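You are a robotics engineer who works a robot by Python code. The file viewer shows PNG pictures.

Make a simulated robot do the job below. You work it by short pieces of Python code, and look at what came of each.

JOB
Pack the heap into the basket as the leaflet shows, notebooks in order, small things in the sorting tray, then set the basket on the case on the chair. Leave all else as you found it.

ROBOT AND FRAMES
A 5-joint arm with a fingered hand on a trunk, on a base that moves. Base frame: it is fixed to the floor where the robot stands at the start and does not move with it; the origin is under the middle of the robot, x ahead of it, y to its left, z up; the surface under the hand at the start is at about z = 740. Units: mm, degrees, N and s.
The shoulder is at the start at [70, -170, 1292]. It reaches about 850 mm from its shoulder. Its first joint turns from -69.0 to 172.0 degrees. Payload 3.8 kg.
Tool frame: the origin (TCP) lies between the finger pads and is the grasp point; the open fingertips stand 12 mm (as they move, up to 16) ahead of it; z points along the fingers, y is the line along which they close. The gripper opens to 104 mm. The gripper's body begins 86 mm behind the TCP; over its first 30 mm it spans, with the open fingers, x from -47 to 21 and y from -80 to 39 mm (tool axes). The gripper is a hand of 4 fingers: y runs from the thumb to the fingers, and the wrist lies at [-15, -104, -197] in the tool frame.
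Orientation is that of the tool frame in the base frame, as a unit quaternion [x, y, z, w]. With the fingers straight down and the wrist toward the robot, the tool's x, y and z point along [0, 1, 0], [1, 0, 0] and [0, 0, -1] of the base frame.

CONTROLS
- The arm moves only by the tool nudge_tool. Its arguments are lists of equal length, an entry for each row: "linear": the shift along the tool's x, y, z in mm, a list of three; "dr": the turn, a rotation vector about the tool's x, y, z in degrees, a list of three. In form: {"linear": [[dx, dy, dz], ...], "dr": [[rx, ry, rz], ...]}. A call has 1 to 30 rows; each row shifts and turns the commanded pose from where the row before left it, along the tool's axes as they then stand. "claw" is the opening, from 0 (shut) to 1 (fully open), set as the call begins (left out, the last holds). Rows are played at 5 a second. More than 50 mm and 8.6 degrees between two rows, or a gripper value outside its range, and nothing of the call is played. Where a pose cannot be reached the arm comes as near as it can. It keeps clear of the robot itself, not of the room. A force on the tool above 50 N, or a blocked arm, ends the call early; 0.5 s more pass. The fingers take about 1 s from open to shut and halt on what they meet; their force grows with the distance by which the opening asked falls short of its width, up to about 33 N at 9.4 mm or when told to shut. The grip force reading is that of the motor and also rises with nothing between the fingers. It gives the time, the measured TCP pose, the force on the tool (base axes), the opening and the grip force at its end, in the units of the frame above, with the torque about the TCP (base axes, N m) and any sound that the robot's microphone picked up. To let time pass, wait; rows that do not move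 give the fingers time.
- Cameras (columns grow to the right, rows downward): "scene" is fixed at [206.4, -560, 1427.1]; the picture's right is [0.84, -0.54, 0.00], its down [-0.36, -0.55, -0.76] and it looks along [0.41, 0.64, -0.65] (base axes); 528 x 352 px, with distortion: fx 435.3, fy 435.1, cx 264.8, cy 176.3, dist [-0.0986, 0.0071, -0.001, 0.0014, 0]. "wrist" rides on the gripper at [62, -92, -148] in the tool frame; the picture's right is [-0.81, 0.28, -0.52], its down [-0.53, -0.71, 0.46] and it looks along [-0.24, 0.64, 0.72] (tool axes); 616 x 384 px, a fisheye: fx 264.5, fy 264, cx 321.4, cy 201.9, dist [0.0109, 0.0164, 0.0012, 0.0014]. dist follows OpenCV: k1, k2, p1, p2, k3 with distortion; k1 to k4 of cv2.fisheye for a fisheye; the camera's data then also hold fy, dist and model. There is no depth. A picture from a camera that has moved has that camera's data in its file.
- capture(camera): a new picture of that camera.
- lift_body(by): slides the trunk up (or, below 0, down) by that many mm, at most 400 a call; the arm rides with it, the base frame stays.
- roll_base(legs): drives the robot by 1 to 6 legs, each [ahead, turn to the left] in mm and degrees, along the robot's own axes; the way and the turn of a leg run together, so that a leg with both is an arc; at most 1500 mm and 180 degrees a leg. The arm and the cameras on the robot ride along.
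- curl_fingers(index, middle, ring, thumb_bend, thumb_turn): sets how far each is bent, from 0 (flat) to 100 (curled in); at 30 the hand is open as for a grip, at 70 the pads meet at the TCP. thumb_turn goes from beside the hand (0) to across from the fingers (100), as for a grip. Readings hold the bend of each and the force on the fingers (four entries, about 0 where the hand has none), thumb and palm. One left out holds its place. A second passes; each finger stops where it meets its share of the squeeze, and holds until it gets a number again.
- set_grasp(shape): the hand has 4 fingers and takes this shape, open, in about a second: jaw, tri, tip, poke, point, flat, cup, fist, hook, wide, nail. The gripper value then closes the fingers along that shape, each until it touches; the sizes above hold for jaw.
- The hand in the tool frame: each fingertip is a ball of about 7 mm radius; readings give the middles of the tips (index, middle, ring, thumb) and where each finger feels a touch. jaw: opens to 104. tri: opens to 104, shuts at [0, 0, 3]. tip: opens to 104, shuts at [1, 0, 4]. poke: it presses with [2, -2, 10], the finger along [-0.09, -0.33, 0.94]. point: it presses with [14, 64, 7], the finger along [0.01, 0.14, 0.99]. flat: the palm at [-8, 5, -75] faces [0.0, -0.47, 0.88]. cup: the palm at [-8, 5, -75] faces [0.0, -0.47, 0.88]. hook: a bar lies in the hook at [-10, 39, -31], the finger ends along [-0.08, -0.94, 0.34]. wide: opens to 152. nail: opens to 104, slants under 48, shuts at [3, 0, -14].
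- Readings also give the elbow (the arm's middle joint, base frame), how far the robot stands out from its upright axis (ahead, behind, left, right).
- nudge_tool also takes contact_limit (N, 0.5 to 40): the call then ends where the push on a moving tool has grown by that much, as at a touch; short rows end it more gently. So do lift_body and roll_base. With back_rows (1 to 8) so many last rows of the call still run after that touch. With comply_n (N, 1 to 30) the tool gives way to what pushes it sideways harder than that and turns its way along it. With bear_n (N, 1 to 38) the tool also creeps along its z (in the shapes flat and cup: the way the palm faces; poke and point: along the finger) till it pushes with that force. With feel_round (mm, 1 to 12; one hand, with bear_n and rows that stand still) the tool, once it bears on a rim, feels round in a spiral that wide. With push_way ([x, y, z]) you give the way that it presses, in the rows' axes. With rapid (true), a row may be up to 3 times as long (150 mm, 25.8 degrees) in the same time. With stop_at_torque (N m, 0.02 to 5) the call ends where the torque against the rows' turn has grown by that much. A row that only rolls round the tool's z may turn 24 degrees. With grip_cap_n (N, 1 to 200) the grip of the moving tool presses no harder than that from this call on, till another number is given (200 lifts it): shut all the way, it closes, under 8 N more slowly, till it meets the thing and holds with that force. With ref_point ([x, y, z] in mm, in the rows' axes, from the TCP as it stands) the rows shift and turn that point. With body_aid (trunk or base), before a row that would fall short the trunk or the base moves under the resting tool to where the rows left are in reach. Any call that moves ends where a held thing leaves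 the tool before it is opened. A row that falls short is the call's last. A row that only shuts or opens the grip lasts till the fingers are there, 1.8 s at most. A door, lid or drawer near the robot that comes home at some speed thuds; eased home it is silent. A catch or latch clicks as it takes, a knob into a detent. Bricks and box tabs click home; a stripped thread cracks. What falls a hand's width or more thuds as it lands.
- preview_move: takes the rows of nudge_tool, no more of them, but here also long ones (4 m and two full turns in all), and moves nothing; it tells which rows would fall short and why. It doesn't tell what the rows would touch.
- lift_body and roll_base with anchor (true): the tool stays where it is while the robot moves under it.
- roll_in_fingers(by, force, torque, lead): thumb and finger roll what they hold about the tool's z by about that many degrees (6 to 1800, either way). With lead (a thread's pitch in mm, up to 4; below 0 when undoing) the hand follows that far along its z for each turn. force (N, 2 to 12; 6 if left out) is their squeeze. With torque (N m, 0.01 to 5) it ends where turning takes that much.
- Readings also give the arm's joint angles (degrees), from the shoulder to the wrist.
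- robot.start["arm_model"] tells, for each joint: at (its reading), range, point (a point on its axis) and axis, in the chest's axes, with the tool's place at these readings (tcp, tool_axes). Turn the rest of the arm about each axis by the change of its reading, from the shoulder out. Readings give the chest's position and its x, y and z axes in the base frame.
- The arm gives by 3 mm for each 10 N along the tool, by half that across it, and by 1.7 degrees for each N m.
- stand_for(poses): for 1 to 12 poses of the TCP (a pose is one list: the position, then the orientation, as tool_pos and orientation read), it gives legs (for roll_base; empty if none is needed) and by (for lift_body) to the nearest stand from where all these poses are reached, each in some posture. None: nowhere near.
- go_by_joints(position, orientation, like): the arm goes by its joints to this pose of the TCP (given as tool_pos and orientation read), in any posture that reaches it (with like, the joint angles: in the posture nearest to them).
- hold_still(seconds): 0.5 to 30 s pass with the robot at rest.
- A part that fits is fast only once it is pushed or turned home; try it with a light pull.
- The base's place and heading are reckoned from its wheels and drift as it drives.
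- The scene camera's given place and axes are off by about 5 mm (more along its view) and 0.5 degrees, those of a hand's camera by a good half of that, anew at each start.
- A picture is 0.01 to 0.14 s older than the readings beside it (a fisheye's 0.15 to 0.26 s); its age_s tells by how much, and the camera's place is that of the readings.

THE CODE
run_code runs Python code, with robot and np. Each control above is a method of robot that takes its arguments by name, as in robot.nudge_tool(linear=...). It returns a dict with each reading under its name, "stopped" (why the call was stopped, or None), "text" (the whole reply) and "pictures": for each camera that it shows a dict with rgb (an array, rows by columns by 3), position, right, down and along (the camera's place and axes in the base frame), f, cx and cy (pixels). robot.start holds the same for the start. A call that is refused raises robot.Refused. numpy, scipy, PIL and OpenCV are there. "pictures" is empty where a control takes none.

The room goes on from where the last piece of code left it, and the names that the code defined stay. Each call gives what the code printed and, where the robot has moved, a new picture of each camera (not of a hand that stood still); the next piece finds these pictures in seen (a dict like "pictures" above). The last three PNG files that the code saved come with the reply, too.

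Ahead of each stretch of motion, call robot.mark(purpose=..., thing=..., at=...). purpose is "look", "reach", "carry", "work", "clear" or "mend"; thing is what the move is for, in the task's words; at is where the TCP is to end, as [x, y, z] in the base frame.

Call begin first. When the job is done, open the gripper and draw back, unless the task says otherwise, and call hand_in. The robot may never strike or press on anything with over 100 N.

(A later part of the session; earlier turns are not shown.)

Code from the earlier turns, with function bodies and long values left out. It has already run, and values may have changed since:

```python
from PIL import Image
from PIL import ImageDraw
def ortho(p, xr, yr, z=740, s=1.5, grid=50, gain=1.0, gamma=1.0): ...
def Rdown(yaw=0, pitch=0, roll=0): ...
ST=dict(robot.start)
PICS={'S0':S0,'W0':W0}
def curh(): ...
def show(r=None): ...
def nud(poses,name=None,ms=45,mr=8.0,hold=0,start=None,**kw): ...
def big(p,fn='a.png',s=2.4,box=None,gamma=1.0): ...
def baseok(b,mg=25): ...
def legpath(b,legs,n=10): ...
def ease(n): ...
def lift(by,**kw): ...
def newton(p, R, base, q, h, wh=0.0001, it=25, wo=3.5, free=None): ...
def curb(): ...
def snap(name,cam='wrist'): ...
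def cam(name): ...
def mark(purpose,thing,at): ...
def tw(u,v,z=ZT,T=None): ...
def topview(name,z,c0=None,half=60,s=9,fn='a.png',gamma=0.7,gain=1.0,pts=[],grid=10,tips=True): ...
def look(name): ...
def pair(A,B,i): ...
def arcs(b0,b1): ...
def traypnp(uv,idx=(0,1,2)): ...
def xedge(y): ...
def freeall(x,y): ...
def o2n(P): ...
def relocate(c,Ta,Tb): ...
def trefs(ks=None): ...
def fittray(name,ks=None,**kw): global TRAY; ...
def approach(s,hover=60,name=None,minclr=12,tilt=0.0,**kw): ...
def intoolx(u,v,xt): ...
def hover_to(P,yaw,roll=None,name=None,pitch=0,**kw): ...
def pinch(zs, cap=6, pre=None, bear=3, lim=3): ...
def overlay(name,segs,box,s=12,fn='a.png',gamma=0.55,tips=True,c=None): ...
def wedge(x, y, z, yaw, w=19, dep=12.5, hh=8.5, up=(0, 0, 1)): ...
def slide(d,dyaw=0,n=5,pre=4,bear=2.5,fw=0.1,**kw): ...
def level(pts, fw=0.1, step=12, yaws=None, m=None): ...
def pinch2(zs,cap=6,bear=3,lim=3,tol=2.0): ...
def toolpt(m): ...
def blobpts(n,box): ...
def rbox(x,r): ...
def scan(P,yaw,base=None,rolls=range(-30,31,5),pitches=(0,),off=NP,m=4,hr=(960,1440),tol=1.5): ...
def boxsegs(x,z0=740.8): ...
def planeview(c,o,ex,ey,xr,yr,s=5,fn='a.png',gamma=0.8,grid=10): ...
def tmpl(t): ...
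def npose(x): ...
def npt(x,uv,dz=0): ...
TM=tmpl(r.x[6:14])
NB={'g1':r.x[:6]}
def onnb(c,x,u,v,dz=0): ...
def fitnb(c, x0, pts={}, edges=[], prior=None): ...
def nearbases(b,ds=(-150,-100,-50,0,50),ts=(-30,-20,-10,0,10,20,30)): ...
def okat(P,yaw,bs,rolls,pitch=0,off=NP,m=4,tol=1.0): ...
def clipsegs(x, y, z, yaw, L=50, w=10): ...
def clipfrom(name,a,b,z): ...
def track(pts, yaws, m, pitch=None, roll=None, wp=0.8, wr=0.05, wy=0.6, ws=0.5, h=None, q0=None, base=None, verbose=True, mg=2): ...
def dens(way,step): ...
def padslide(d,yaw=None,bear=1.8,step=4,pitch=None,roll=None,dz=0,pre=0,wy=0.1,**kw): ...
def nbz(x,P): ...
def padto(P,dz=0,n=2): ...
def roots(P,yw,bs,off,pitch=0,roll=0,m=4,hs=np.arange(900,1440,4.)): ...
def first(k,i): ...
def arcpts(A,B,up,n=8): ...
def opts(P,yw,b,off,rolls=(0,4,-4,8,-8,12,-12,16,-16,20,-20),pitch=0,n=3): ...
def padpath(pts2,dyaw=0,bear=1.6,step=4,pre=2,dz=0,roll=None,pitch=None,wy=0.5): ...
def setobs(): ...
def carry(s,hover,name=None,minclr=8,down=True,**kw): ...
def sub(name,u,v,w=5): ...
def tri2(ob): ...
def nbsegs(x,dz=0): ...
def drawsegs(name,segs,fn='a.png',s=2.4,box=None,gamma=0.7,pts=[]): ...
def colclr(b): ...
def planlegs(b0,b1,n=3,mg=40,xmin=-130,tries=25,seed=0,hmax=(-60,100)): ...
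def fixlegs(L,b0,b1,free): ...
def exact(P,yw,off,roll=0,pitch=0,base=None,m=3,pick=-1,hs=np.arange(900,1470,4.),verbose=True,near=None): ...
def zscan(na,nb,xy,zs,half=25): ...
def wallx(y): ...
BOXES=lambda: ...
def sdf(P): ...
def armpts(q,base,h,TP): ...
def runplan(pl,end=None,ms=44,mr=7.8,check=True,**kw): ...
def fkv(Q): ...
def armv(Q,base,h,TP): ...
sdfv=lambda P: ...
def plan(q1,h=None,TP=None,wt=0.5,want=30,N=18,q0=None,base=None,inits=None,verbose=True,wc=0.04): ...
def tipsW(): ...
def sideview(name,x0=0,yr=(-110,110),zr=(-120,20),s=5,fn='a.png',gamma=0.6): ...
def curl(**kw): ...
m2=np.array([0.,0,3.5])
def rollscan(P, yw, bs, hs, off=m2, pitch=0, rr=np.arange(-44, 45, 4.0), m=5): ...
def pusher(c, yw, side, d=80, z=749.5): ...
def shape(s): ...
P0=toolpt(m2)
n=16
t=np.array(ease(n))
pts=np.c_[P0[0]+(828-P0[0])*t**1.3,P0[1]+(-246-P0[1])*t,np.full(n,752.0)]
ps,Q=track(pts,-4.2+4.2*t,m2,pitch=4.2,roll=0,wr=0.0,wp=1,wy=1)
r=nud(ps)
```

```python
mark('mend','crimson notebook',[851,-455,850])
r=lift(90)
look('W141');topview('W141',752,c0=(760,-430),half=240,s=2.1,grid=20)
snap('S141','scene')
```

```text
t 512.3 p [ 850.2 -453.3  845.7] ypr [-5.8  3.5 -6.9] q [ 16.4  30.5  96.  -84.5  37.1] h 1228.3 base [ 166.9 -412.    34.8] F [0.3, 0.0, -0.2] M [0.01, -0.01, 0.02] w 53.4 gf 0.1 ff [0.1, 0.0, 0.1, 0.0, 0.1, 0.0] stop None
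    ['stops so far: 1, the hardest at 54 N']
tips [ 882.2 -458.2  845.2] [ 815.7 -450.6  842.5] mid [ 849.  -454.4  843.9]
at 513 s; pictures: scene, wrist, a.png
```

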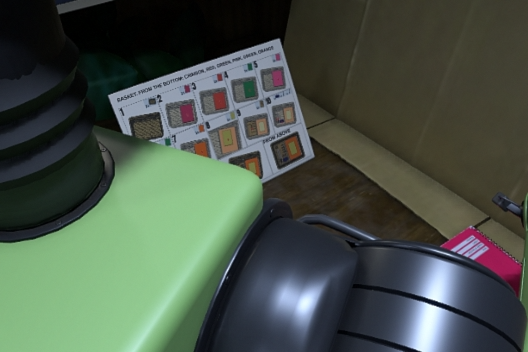

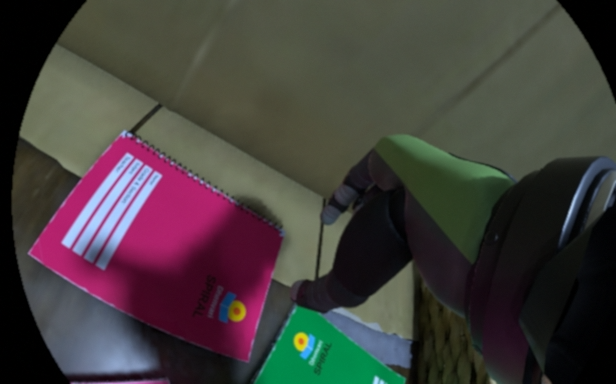

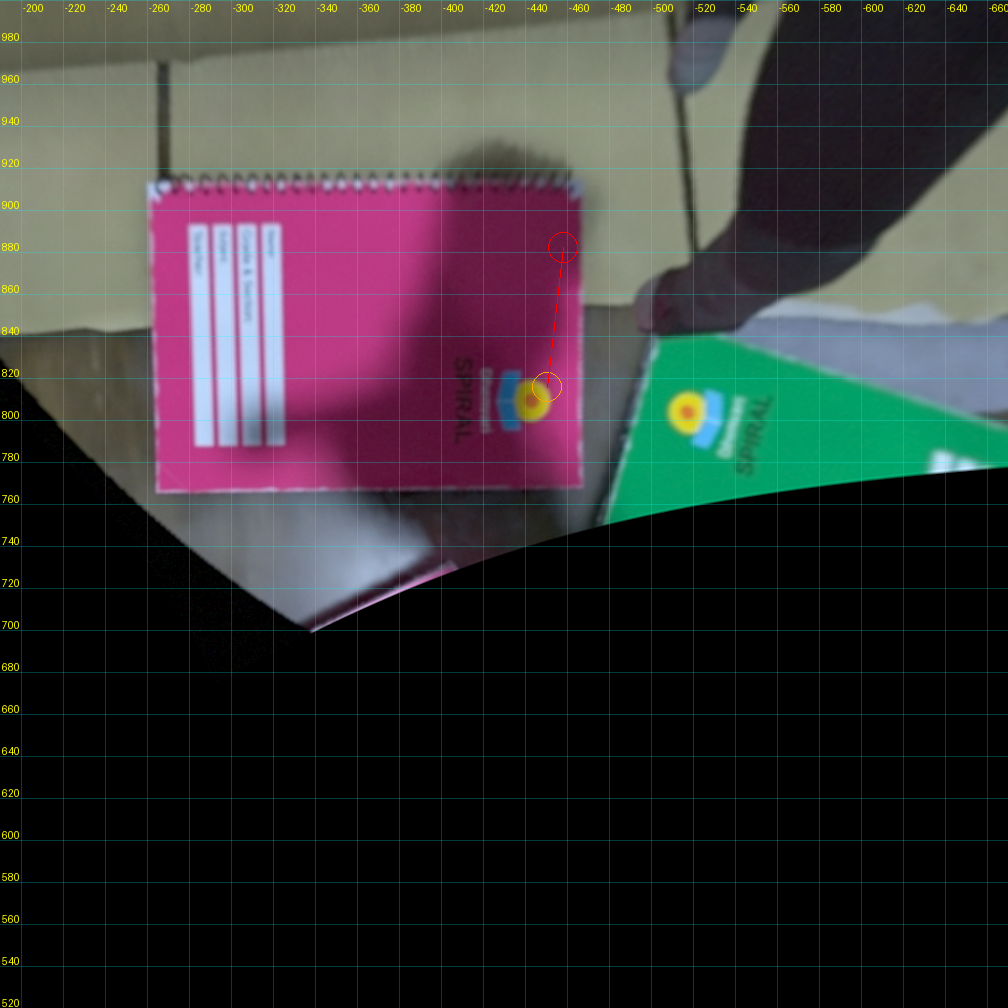

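```python
def contact(names,fn='a.png',cols=4,s=0.5,gamma=0.7):
    w,h=int(616*s),int(384*s);im=Image.new('RGB',(w*cols,h*((len(names)+cols-1)//cols)))
    for i,n in enumerate(names):
        a=Image.fromarray((255*(PICS[n]['rgb']/255.)**gamma).astype(np.uint8)).resize((w,h));ImageDraw.Draw(a).text((4,4),n,fill='yellow');im.paste(a,((i%cols)*w,(i//cols)*h))
    im.save(fn)
names=[k for k in PICS if k.startswith('W')];print(len(names))
contact(names[:56:1][::2],'a.png',cols=5,s=0.45);contact(names[56:112][::2],'b.png',cols=5,s=0.45);contact(names[112:],'c.png',cols=6,s=0.4)
```

```text
152
at 513 s; pictures: a.png, b.png, c.png
```

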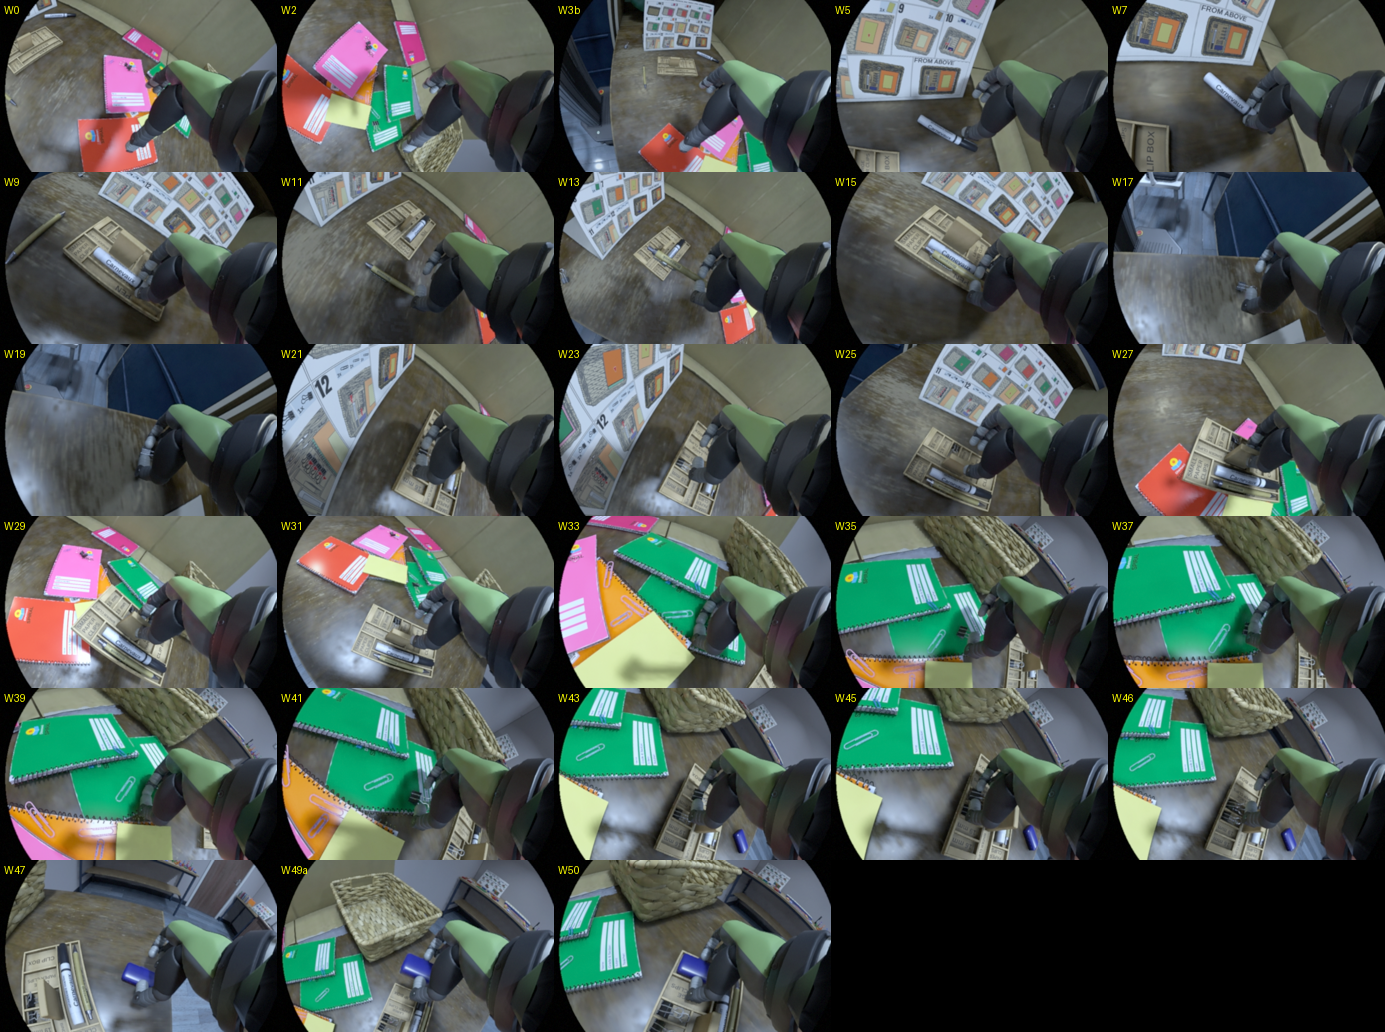

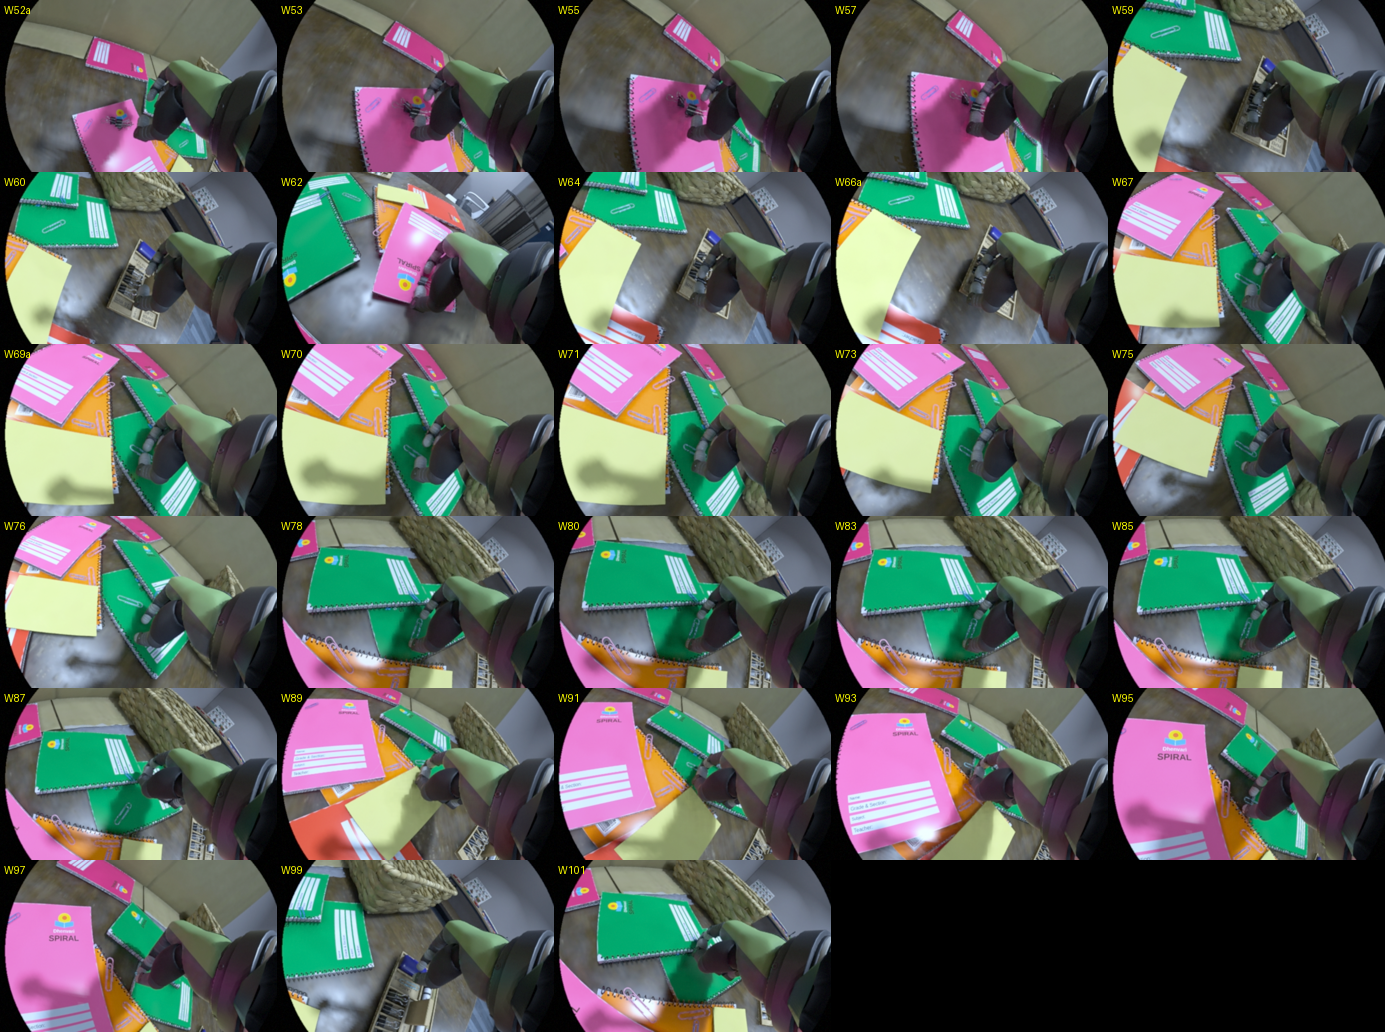

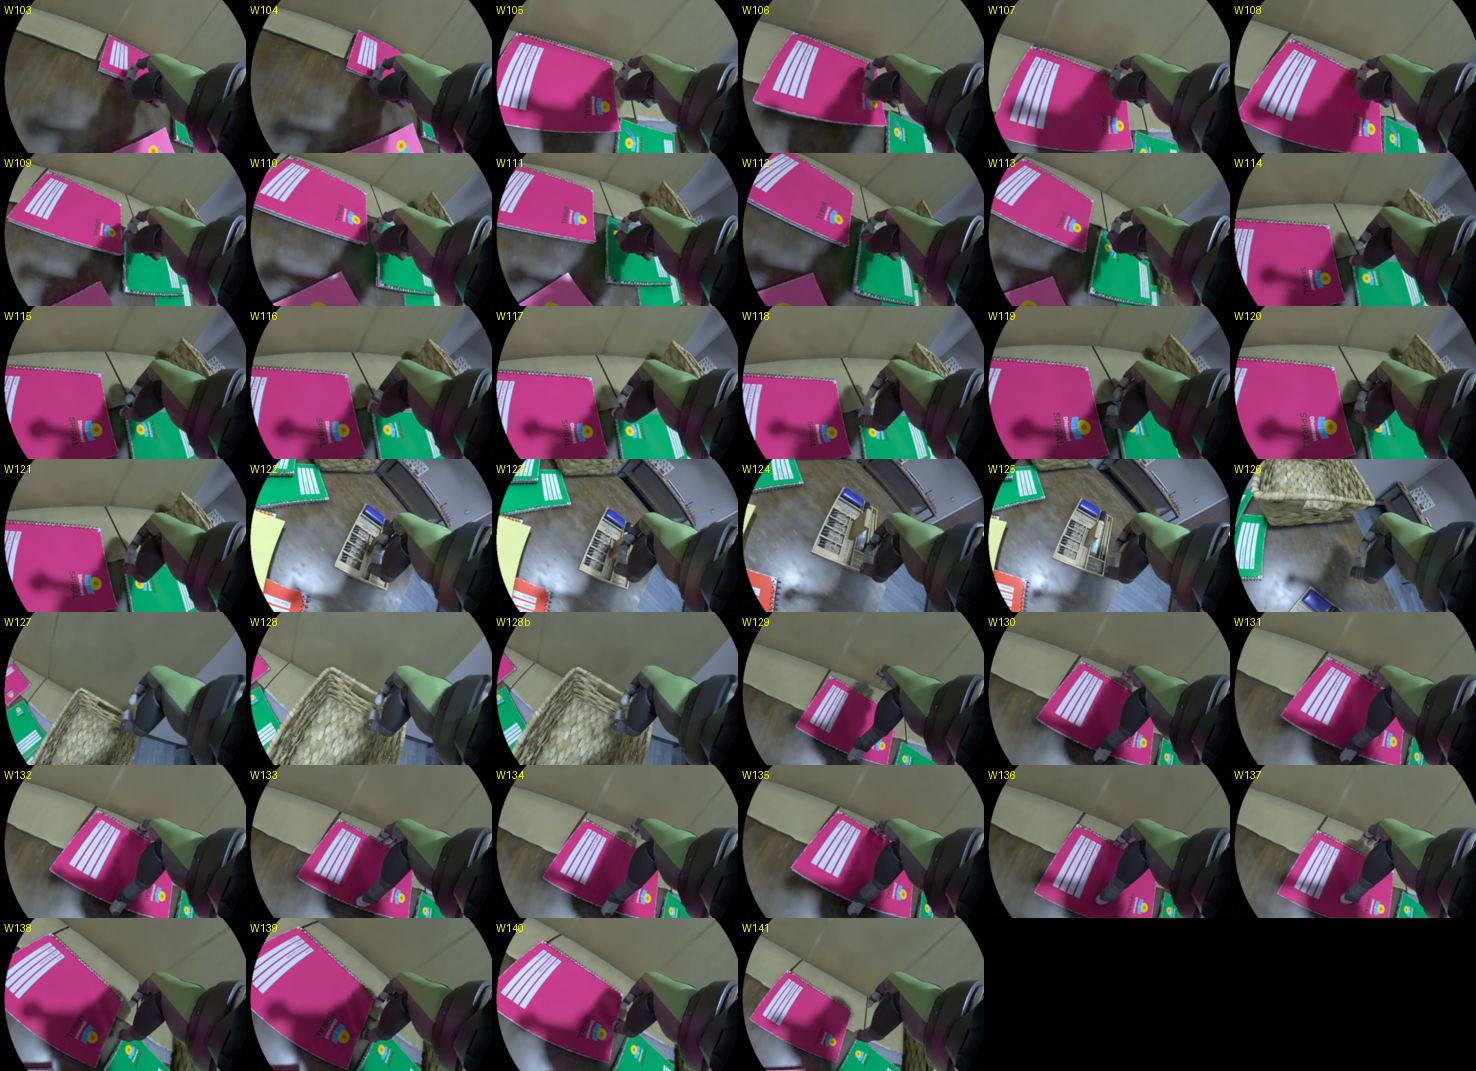

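```python
ortho(cam('W2'),(200,1000),(-900,-100),z=757,s=1.3,grid=50,gamma=0.7).save('a.png')
big(PICS['W17'],'b.png',s=2,gamma=0.6)
ortho(cam('W91'),(380,760),(-680,-280),z=760,s=2.6,grid=20,gamma=0.7).save('c.png')
```

```text
at 513 s; pictures: a.png, b.png, c.png
```

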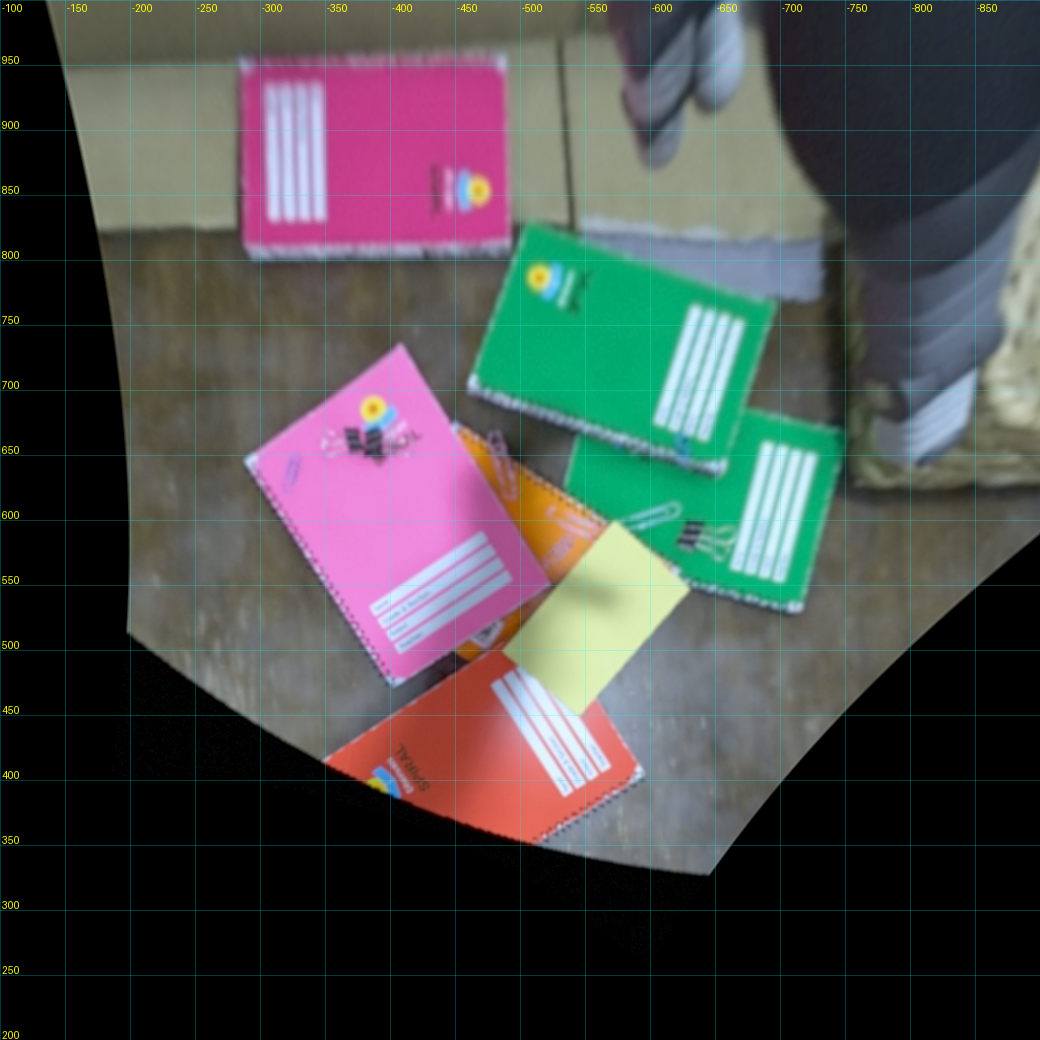

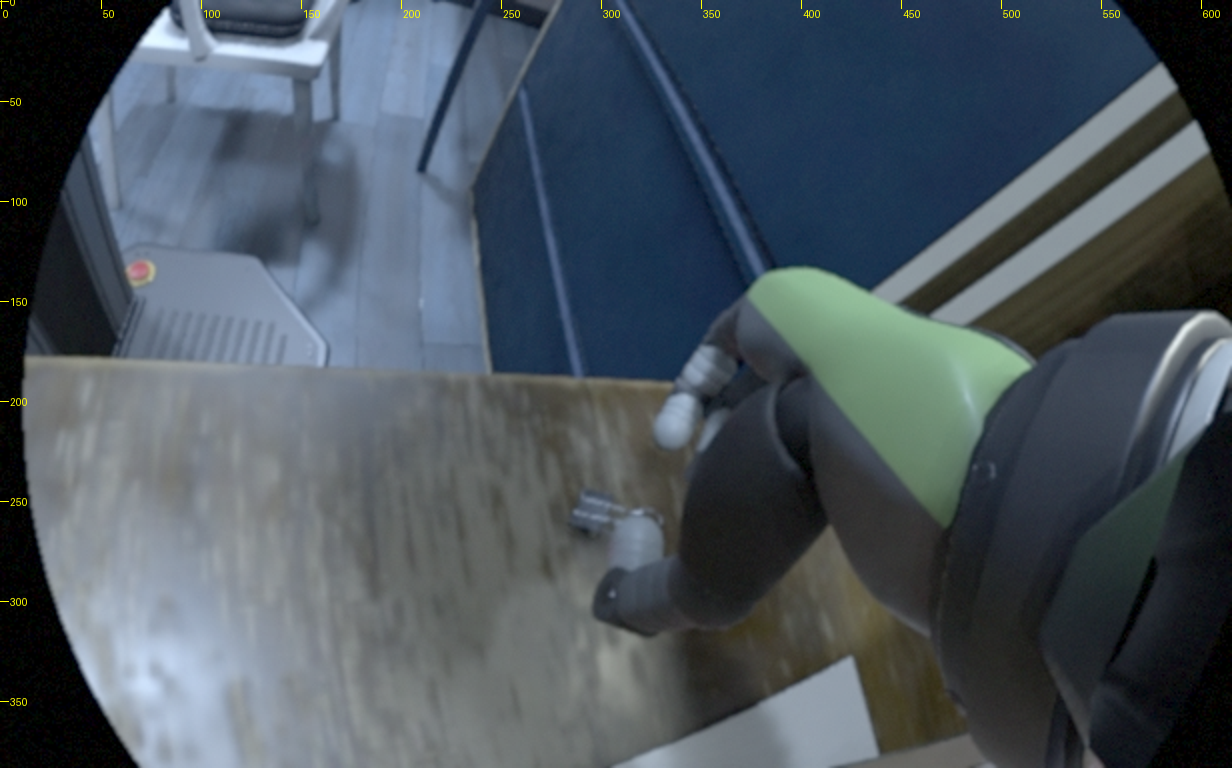

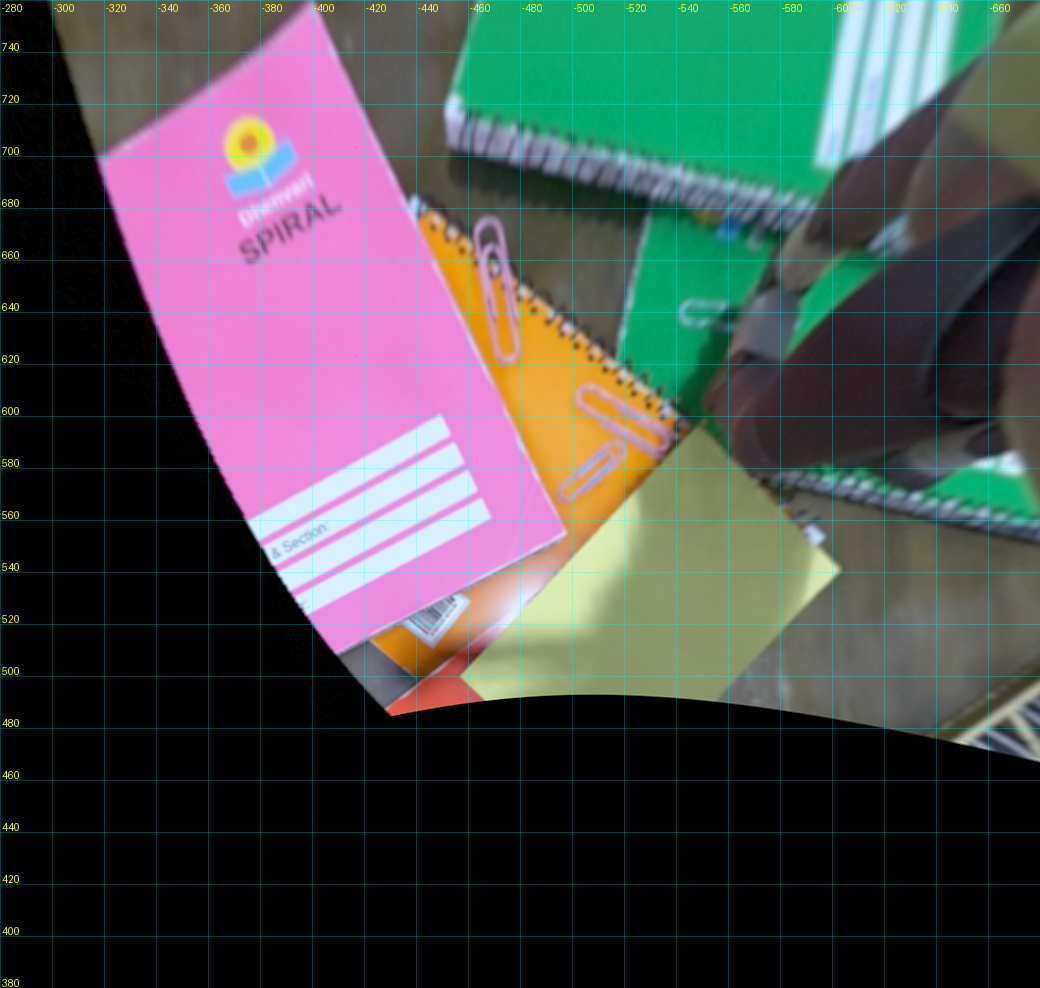

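```python
def carpath(c,hd,segs,step=25):
    # centre c, heading hd (deg), segs=[(length,turn)] -> (x,y,heading)
    out=[np.array([c[0],c[1],hd],float)]
    for L,a in segs:
        n=max(1,int(np.ceil(max(abs(L)/step,abs(a)/6))));out+=list(legpath(out[-1],[(L,a)],n=n)[1:])
    return np.array(out)
def pushpts(path,d,z=749.5):
    t=np.radians(path[:,2]);return np.c_[path[:,0]-d*np.cos(t),path[:,1]-d*np.sin(t),np.full(len(path),z)]
BS=np.array([(x,y,t) for x in range(-80,221,40) for y in range(-620,-59,40) for t in range(0,71,10) if baseok(np.array([x,y,t],float))],float);print(len(BS))
hs=np.arange(1000,1481,40.)
def pushcost(path,d,side,z=749.5,bs=None,k=5):
    # side +1: hand yaw = heading-90 (pushes toward tool +x); -1: heading+90
    bs=BS if bs is None else bs;P=pushpts(path,d,z);idx=np.linspace(0,len(path)-1,k).round().astype(int)
    RO=np.array([rollscan(P[i],path[i,2]-90*side,bs,hs)[0] for i in idx]);lean=-RO*side
    return np.where(np.isnan(lean),9,np.maximum(lean/15,-lean/30)).max(0),RO
pk=carpath((614,-387),117,[(228,0),(143,63)]);og=carpath((560,-470),52,[(110,38),(260,0)])
print(pk[-1],og[-1])
Cp,Rp=pushcost(pk,81,1);Co,Ro=pushcost(og,111,1)
def posecost(P,yaws,off,lim,pitch=0):
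    c=np.full(len(BS),9.)
    for yw in yaws:
        ro=rollscan(P,yw,BS,hs,off=np.array(off),pitch=pitch,rr=np.arange(-16,17,4.))[0];c=np.minimum(c,np.where(np.isnan(ro),9,np.abs(ro)/lim).min(1))
    return c
cL=posecost(np.r_[tw(127,84)[:2],760],[-70,-58,-46,110,122,134],[-15,-4.5,4],10,3)
cS=posecost(np.r_[tw(17.5,25)[:2],760],[-90,-75,-60,-45,-30,90,105,120,135,150],[-6.5,-1.5,-14.5],10)
cO=posecost([665,-480,757],[52,-128],m2,10);cO2=posecost([630,-385,757],[-38,142],m2,10);cO3=posecost([690,-435,757],[97,-83],m2,10)
A=np.c_[Cp.min(1),Co.min(1),cL,cS,np.minimum(np.minimum(cO,cO2),cO3)]
for name,cols in (('all',[0,1,2,3,4]),('no pink',[1,2,3,4]),('pink',[0]),('pink+S',[0,3]),('pink+orange',[0,1])):
    s=A[:,cols].max(1);print(name,[(*BS[i].astype(int).tolist(),np.round(A[i],1).tolist()) for i in np.argsort(s)[:6]])
```

```text
799
[ 394.6 -112.8  180. ] [ 595.2 -107.9   90. ]
all [(0, -540, 50, [1.5, 1.1, 0.0, 0.0, 0.3]), (-40, -500, 40, [1.5, 1.0, 0.1, 0.0, 0.3]), (0, -460, 40, [1.5, 0.9, 0.2, 0.0, 0.5]), (-40, -580, 50, [1.6, 1.2, 0.1, 0.0, 0.2]), (0, -100, 50, [1.6, 1.1, 1.1, 0.0, 1.6]), (-40, -220, 70, [1.6, 1.0, 0.7, 0.6, 1.6])]
no pink [(-40, -340, 70, [2.2, 0.4, 0.4, 0.2, 0.4]), (0, -420, 60, [2.2, 0.4, 0.1, 0.1, 0.0]), (0, -500, 70, [1.9, 0.5, 0.1, 0.1, 0.5]), (200, -180, 0, [9.0, 0.5, 0.1, 0.0, 0.2]), (-80, -380, 40, [9.0, 0.5, 0.3, 0.1, 0.1]), (40, -340, 50, [2.6, 0.5, 0.2, 0.2, 0.1])]
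pink [(80, -620, 50, [0.7, 9.0, 1.1, 9.0, 0.9]), (120, -580, 50, [0.7, 9.0, 0.2, 9.0, 0.2]), (120, -620, 60, [0.7, 9.0, 0.1, 1.2, 0.0]), (120, -540, 50, [0.8, 9.0, 0.1, 1.2, 0.1]), (120, -620, 50, [0.8, 9.0, 9.0, 9.0, 0.6]), (40, -620, 50, [0.8, 9.0, 0.3, 9.0, 0.5])]
pink+S [(120, -580, 60, [0.8, 9.0, 0.0, 0.8, 0.0]), (120, -460, 50, [0.9, 9.0, 0.2, 0.3, 0.2]), (40, -580, 50, [0.9, 9.0, 0.3, 0.9, 0.3]), (120, -500, 50, [0.9, 9.0, 0.0, 0.2, 0.4]), (120, -540, 60, [1.0, 9.0, 0.2, 0.1, 0.4]), (80, -540, 50, [1.0, 9.0, 0.0, 0.6, 0.4])]
pink+orange [(0, -540, 50, [1.5, 1.1, 0.0, 0.0, 0.3]), (-40, -500, 40, [1.5, 1.0, 0.1, 0.0, 0.3]), (0, -460, 40, [1.5, 0.9, 0.2, 0.0, 0.5]), (-80, -580, 40, [1.5, 1.4, 0.0, 9.0, 9.0]), (-40, -580, 50, [1.6, 1.2, 0.1, 0.0, 0.2]), (-40, -140, 60, [1.5, 1.6, 1.2, 0.1, 9.0])]
at 513 s; pictures: none, as the robot has not moved
```

```python
bs=np.array([(14,-521,35),(14,-521,43),(14,-521,50),(14,-521,58),(50,-490,45),(50,-490,52),(80,-470,48)],float)
print([round(colclr(b)) for b in bs])
Cp,Rp=pushcost(pk,81,1,bs=bs,k=7);Co,Ro=pushcost(og,111,1,bs=bs,k=7)
for i,b in enumerate(bs):
    j=np.argmin(Cp[i]);k=np.argmin(Co[i]);print(b,'pink h',hs[j],np.round(Rp[:,i,j]),'orange h',hs[k],np.round(Ro[:,i,k]))
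```

```text
[195, 175, 159, 141, 132, 116, 93]
[  14. -521.   35.] pink h 1000.0 [14. -5.  5. 14.  5. nan nan] orange h 1000.0 [nan nan nan nan 18. 29. 41.]
[  14. -521.   43.] pink h 1080.0 [ 14. -11.  -1.   9.  -0.  -9. -16.] orange h 1000.0 [nan nan nan nan nan 21. 34.]
[  14. -521.   50.] pink h 1120.0 [ 24.   8.  -6.   4.  -5. -14. -22.] orange h 1160.0 [ 16.  23. -12.  -5.   7.  19.  31.]
[  14. -521.   58.] pink h 1240.0 [-24. -14.  -6.   2.  -8. -17. -27.] orange h 1200.0 [ 14.  17.  16. -12.  -0.  13.  27.]
[  50. -490.   45.] pink h 1120.0 [ 24. -12.  -3.   7.  -1.  -9. -16.] orange h 1000.0 [nan nan nan nan nan nan 31.]
[  50. -490.   52.] pink h 1240.0 [-21. -11.  -3.   6.  -4. -14. -23.] orange h 1200.0 [  1.  12. -13.  -5.   7.  20.  34.]
[  80. -470.   48.] pink h 1240.0 [-18.  -8.   0.   8.  -2. -11. -19.] orange h 1000.0 [nan nan nan nan nan nan 28.]
at 513 s; pictures: none, as the robot has not moved
```

```python
big(PICS['W4'],'a.png',s=3.2,box=(0,0,400,260),gamma=0.9)
big(PICS['W25'],'b.png',s=3.4,box=(170,0,560,250),gamma=0.9)
big(PICS['W6'],'c.png',s=3.2,box=(0,0,400,240),gamma=0.9)
```

```text
at 513 s; pictures: a.png, b.png, c.png
```

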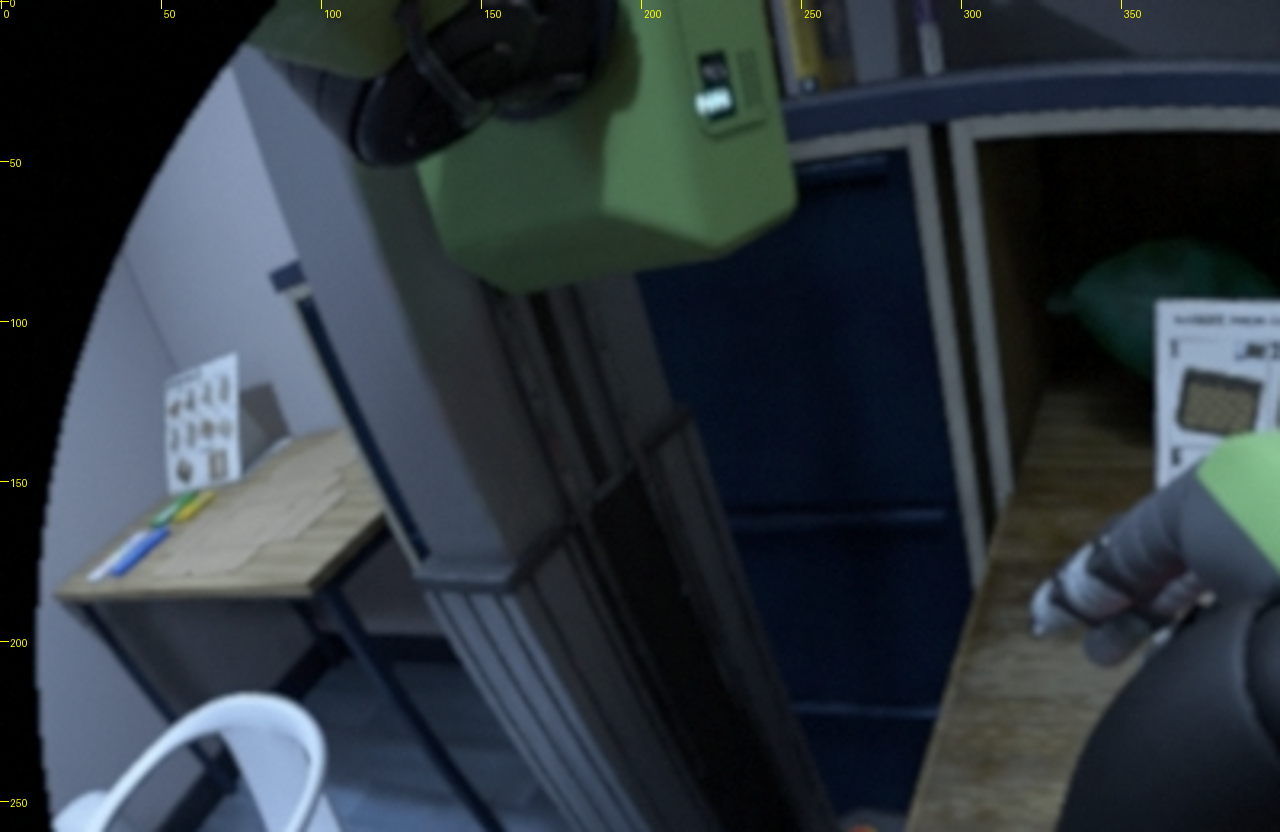

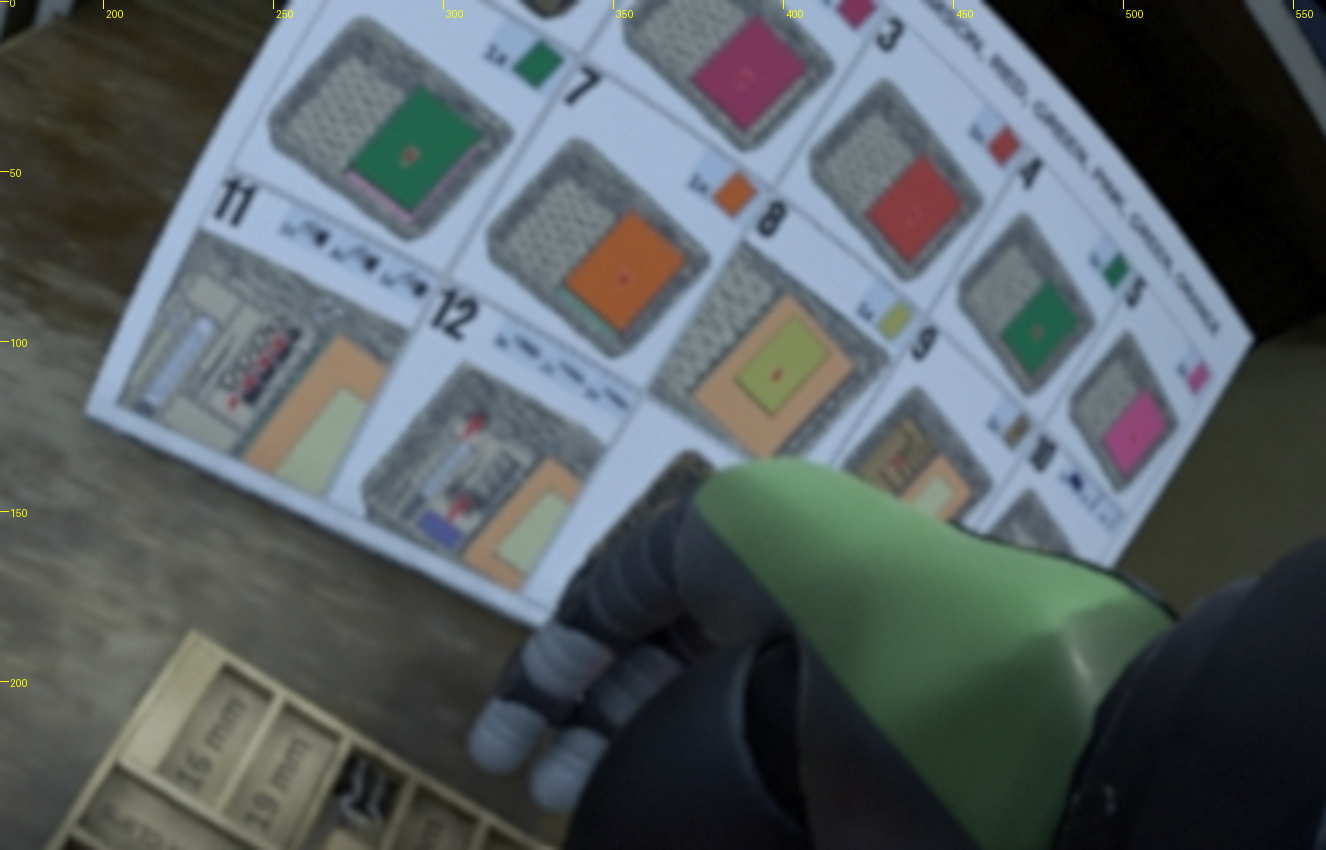

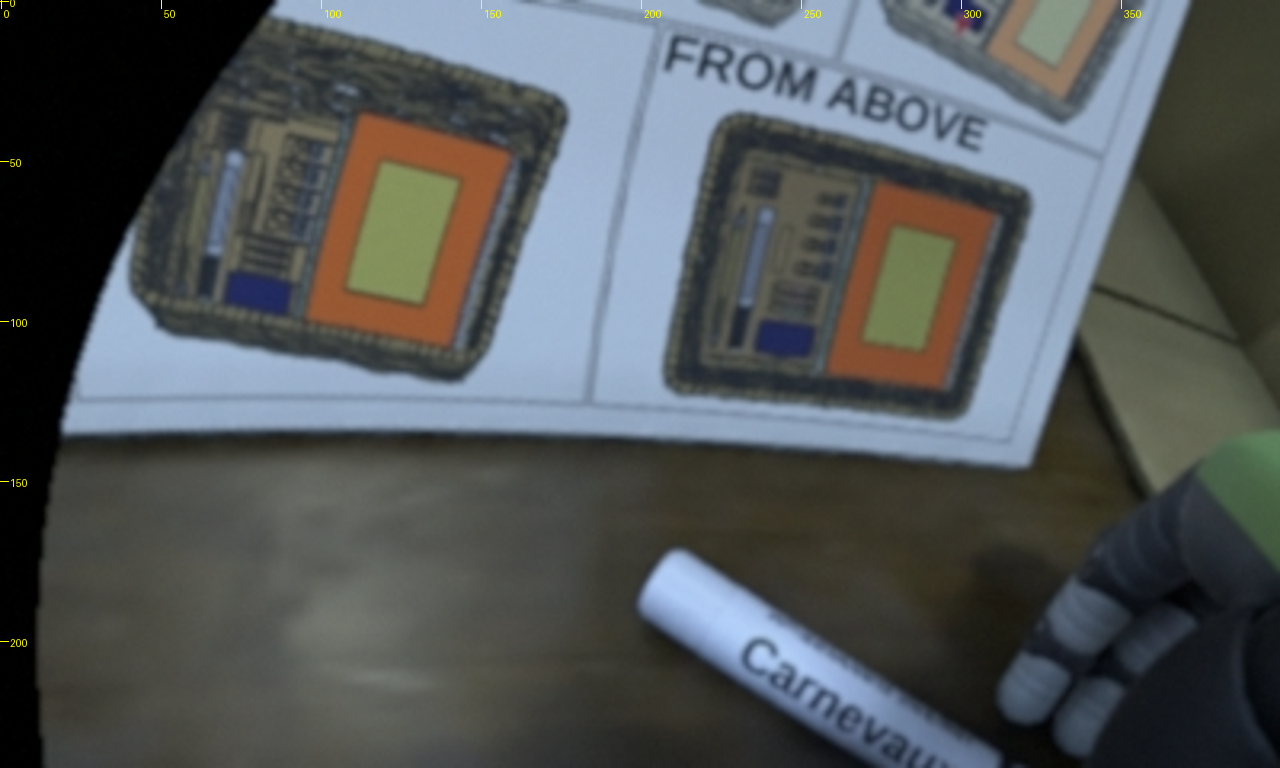

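```python
mf=np.array([-10.6,82.8,-13.4])   # middle fingertip, wide open
u=np.array([np.cos(np.radians(35)),np.sin(np.radians(35))]);v=np.array([-u[1],u[0]])
Pm=np.r_[np.array([430,-329])-v*90+u*11,790]
print(Pm)
for ro in (0,1,2,3,4):
    o=exact(Pm,35,mf,roll=ro,pitch=-4,hs=np.arange(1200,1484,4.))
ro,q=rollscan(Pm,35,curb(),np.arange(1240,1481,30.),off=mf,pitch=-4,rr=np.arange(-16,17,2.));print(np.round(ro,1),np.round(q))
```

```text
[ 490.6 -396.4  790. ]
[[ nan -0.4 -0.4 -0.4 -0.5 -0.5 -0.5 -0.5 -0.5]] [[[-51.   7. 147. -70.  11.]
  [-52.   3. 138. -52.   2.]
  [-51.   2. 131. -48.   2.]
  [-49.   2. 125. -43.   1.]
  [-47.   2. 118. -38.   1.]
  [-45.   1. 111. -33.   1.]
  [-42.   1. 103. -29.   1.]
  [-39.   1.  95. -24.   1.]
  [-35.   1.  87. -18.   0.]]]
at 513 s; pictures: none, as the robot has not moved
```

```python
mark('reach','red notebook',[425,-440,742])
r=lift(1400-curh())
r=shape('wide')
Rr=Rdown(35,-4,-0.5);pr=Pm+[0,0,5]-Rr@mf
q,h,ep,er=newton(pr,Rr,curb(),[-45,1,111,-33,1],curh(),wh=100);print(q,h,ep,er)
pl=plan(q,inits=[(0,0,0,0,0)])
r=runplan(pl,end=(pr,Rr),claw=1)
look('W142');topview('W142',757,c0=(450,-420),half=150,s=3.4);print(np.round(tipsW(),1))
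```

```text
t 515.4 p [ 848.1 -453.8 1018.3] ypr [-5.8  3.5 -6.9] q [ 16.4  30.5  96.2 -84.7  37.1] h 1400.7 base [ 166.4 -412.2   34.8] F [0.2, 0.5, -0.9] M [-0.02, 0.02, 0.0] w 53.4 gf 0.0 ff [0.0, 0.0, 0.1, 0.0, 0.1, 0.0] stop None
    ['stops so far: 1, the hardest at 54 N']
t 516.3 p [ 847.9 -454.1 1018.7] ypr [-5.8  3.5 -7.1] q [ 16.4  30.5  96.2 -84.8  37.1] h 1400.7 base [ 166.1 -412.1   34.8] F [-0.3, -0.4, 0.8] M [0.02, 0.04, -0.04] w 149.1 gf 0.0 ff [0.1, 0.0, 0.1, 0.0, 0.1, 0.0] stop None
    ['stops so far: 1, the hardest at 54 N']
[-44.    1.4 109.5 -32.5   0.9] 1400.6999999957502 0.00306756328380422 0.006245405496429418
plan h 1400 clear 23 (ends 53 10) arm 171 tilt 7.9 margin 22.0 cost [116] [(848, -454, 1019, -5), (816, -442, 982, -1), (781, -433, 948, 3), (744, -426, 917, 7), (705, -421, 887, 12), (662, -418, 858, 17), (613, -417, 831, 22), (554, -418, 811, 30), (416, -436, 787, 34)]
rows 13
t 519.4 p [ 418.2 -434.3  786.7] ypr [35.  -3.5 -0.5] q [-43.8   1.5 109.3 -32.    0.9] h 1400.7 base [ 166.  -412.    34.8] F [-0.1, -0.1, 0.6] M [-0.02, 0.0, -0.01] w 151.7 gf 0.0 ff [0.0, 0.1, 0.0, 0.1, 0.0, 0.1] stop None
    ["joints allow a turn about the tool's z of: [0.0, 0.0]", 'stops so far: 1, the hardest at 54 N']
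tips [ 482.9 -381.2  795.6] [ 351.1 -480.6  806.3] mid [ 417.  -430.9  801. ]
[[ 482.9 -381.2  795.6]
 [ 493.4 -395.1  794.6]
 [ 503.5 -409.2  798.9]
 [ 351.1 -480.6  806.3]]
at 520 s; pictures: scene, wrist, a.png
```

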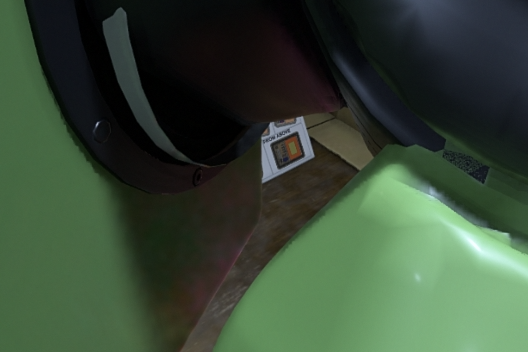

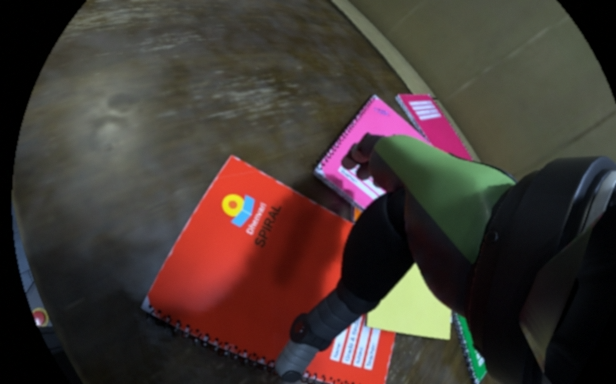

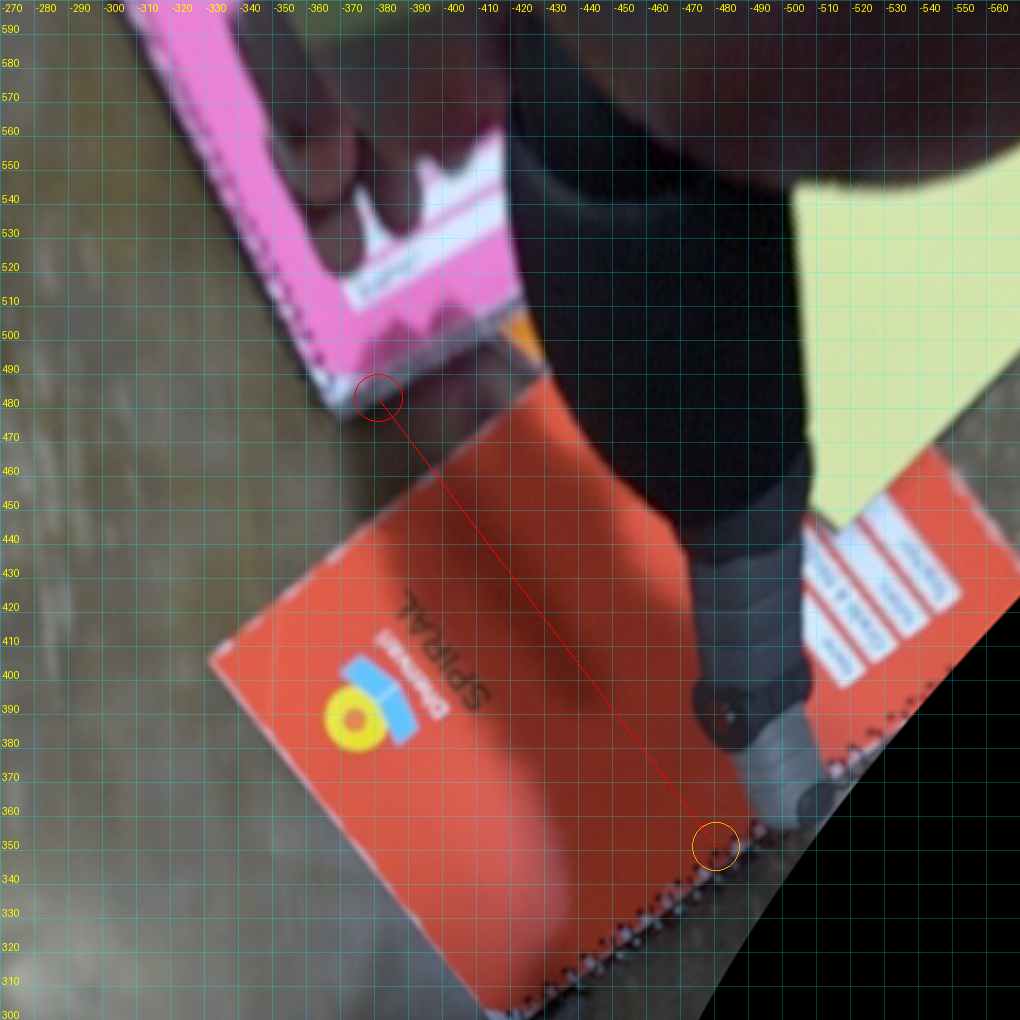

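```python
print(TM.keys(),NB)
big(PICS['W142'],'a.png',s=3.2,box=(120,130,480,384),gamma=0.8)
```

```text
dict_keys(['TL', 'TR', 'BR', 'BL', 'sun', 'L1', 'L2', 'L3', 'L4']) {'g1': array([ 662.4, -651.2,  759.2,  -14.5,    0.7,    3.6])}
at 520 s; pictures: a.png
```

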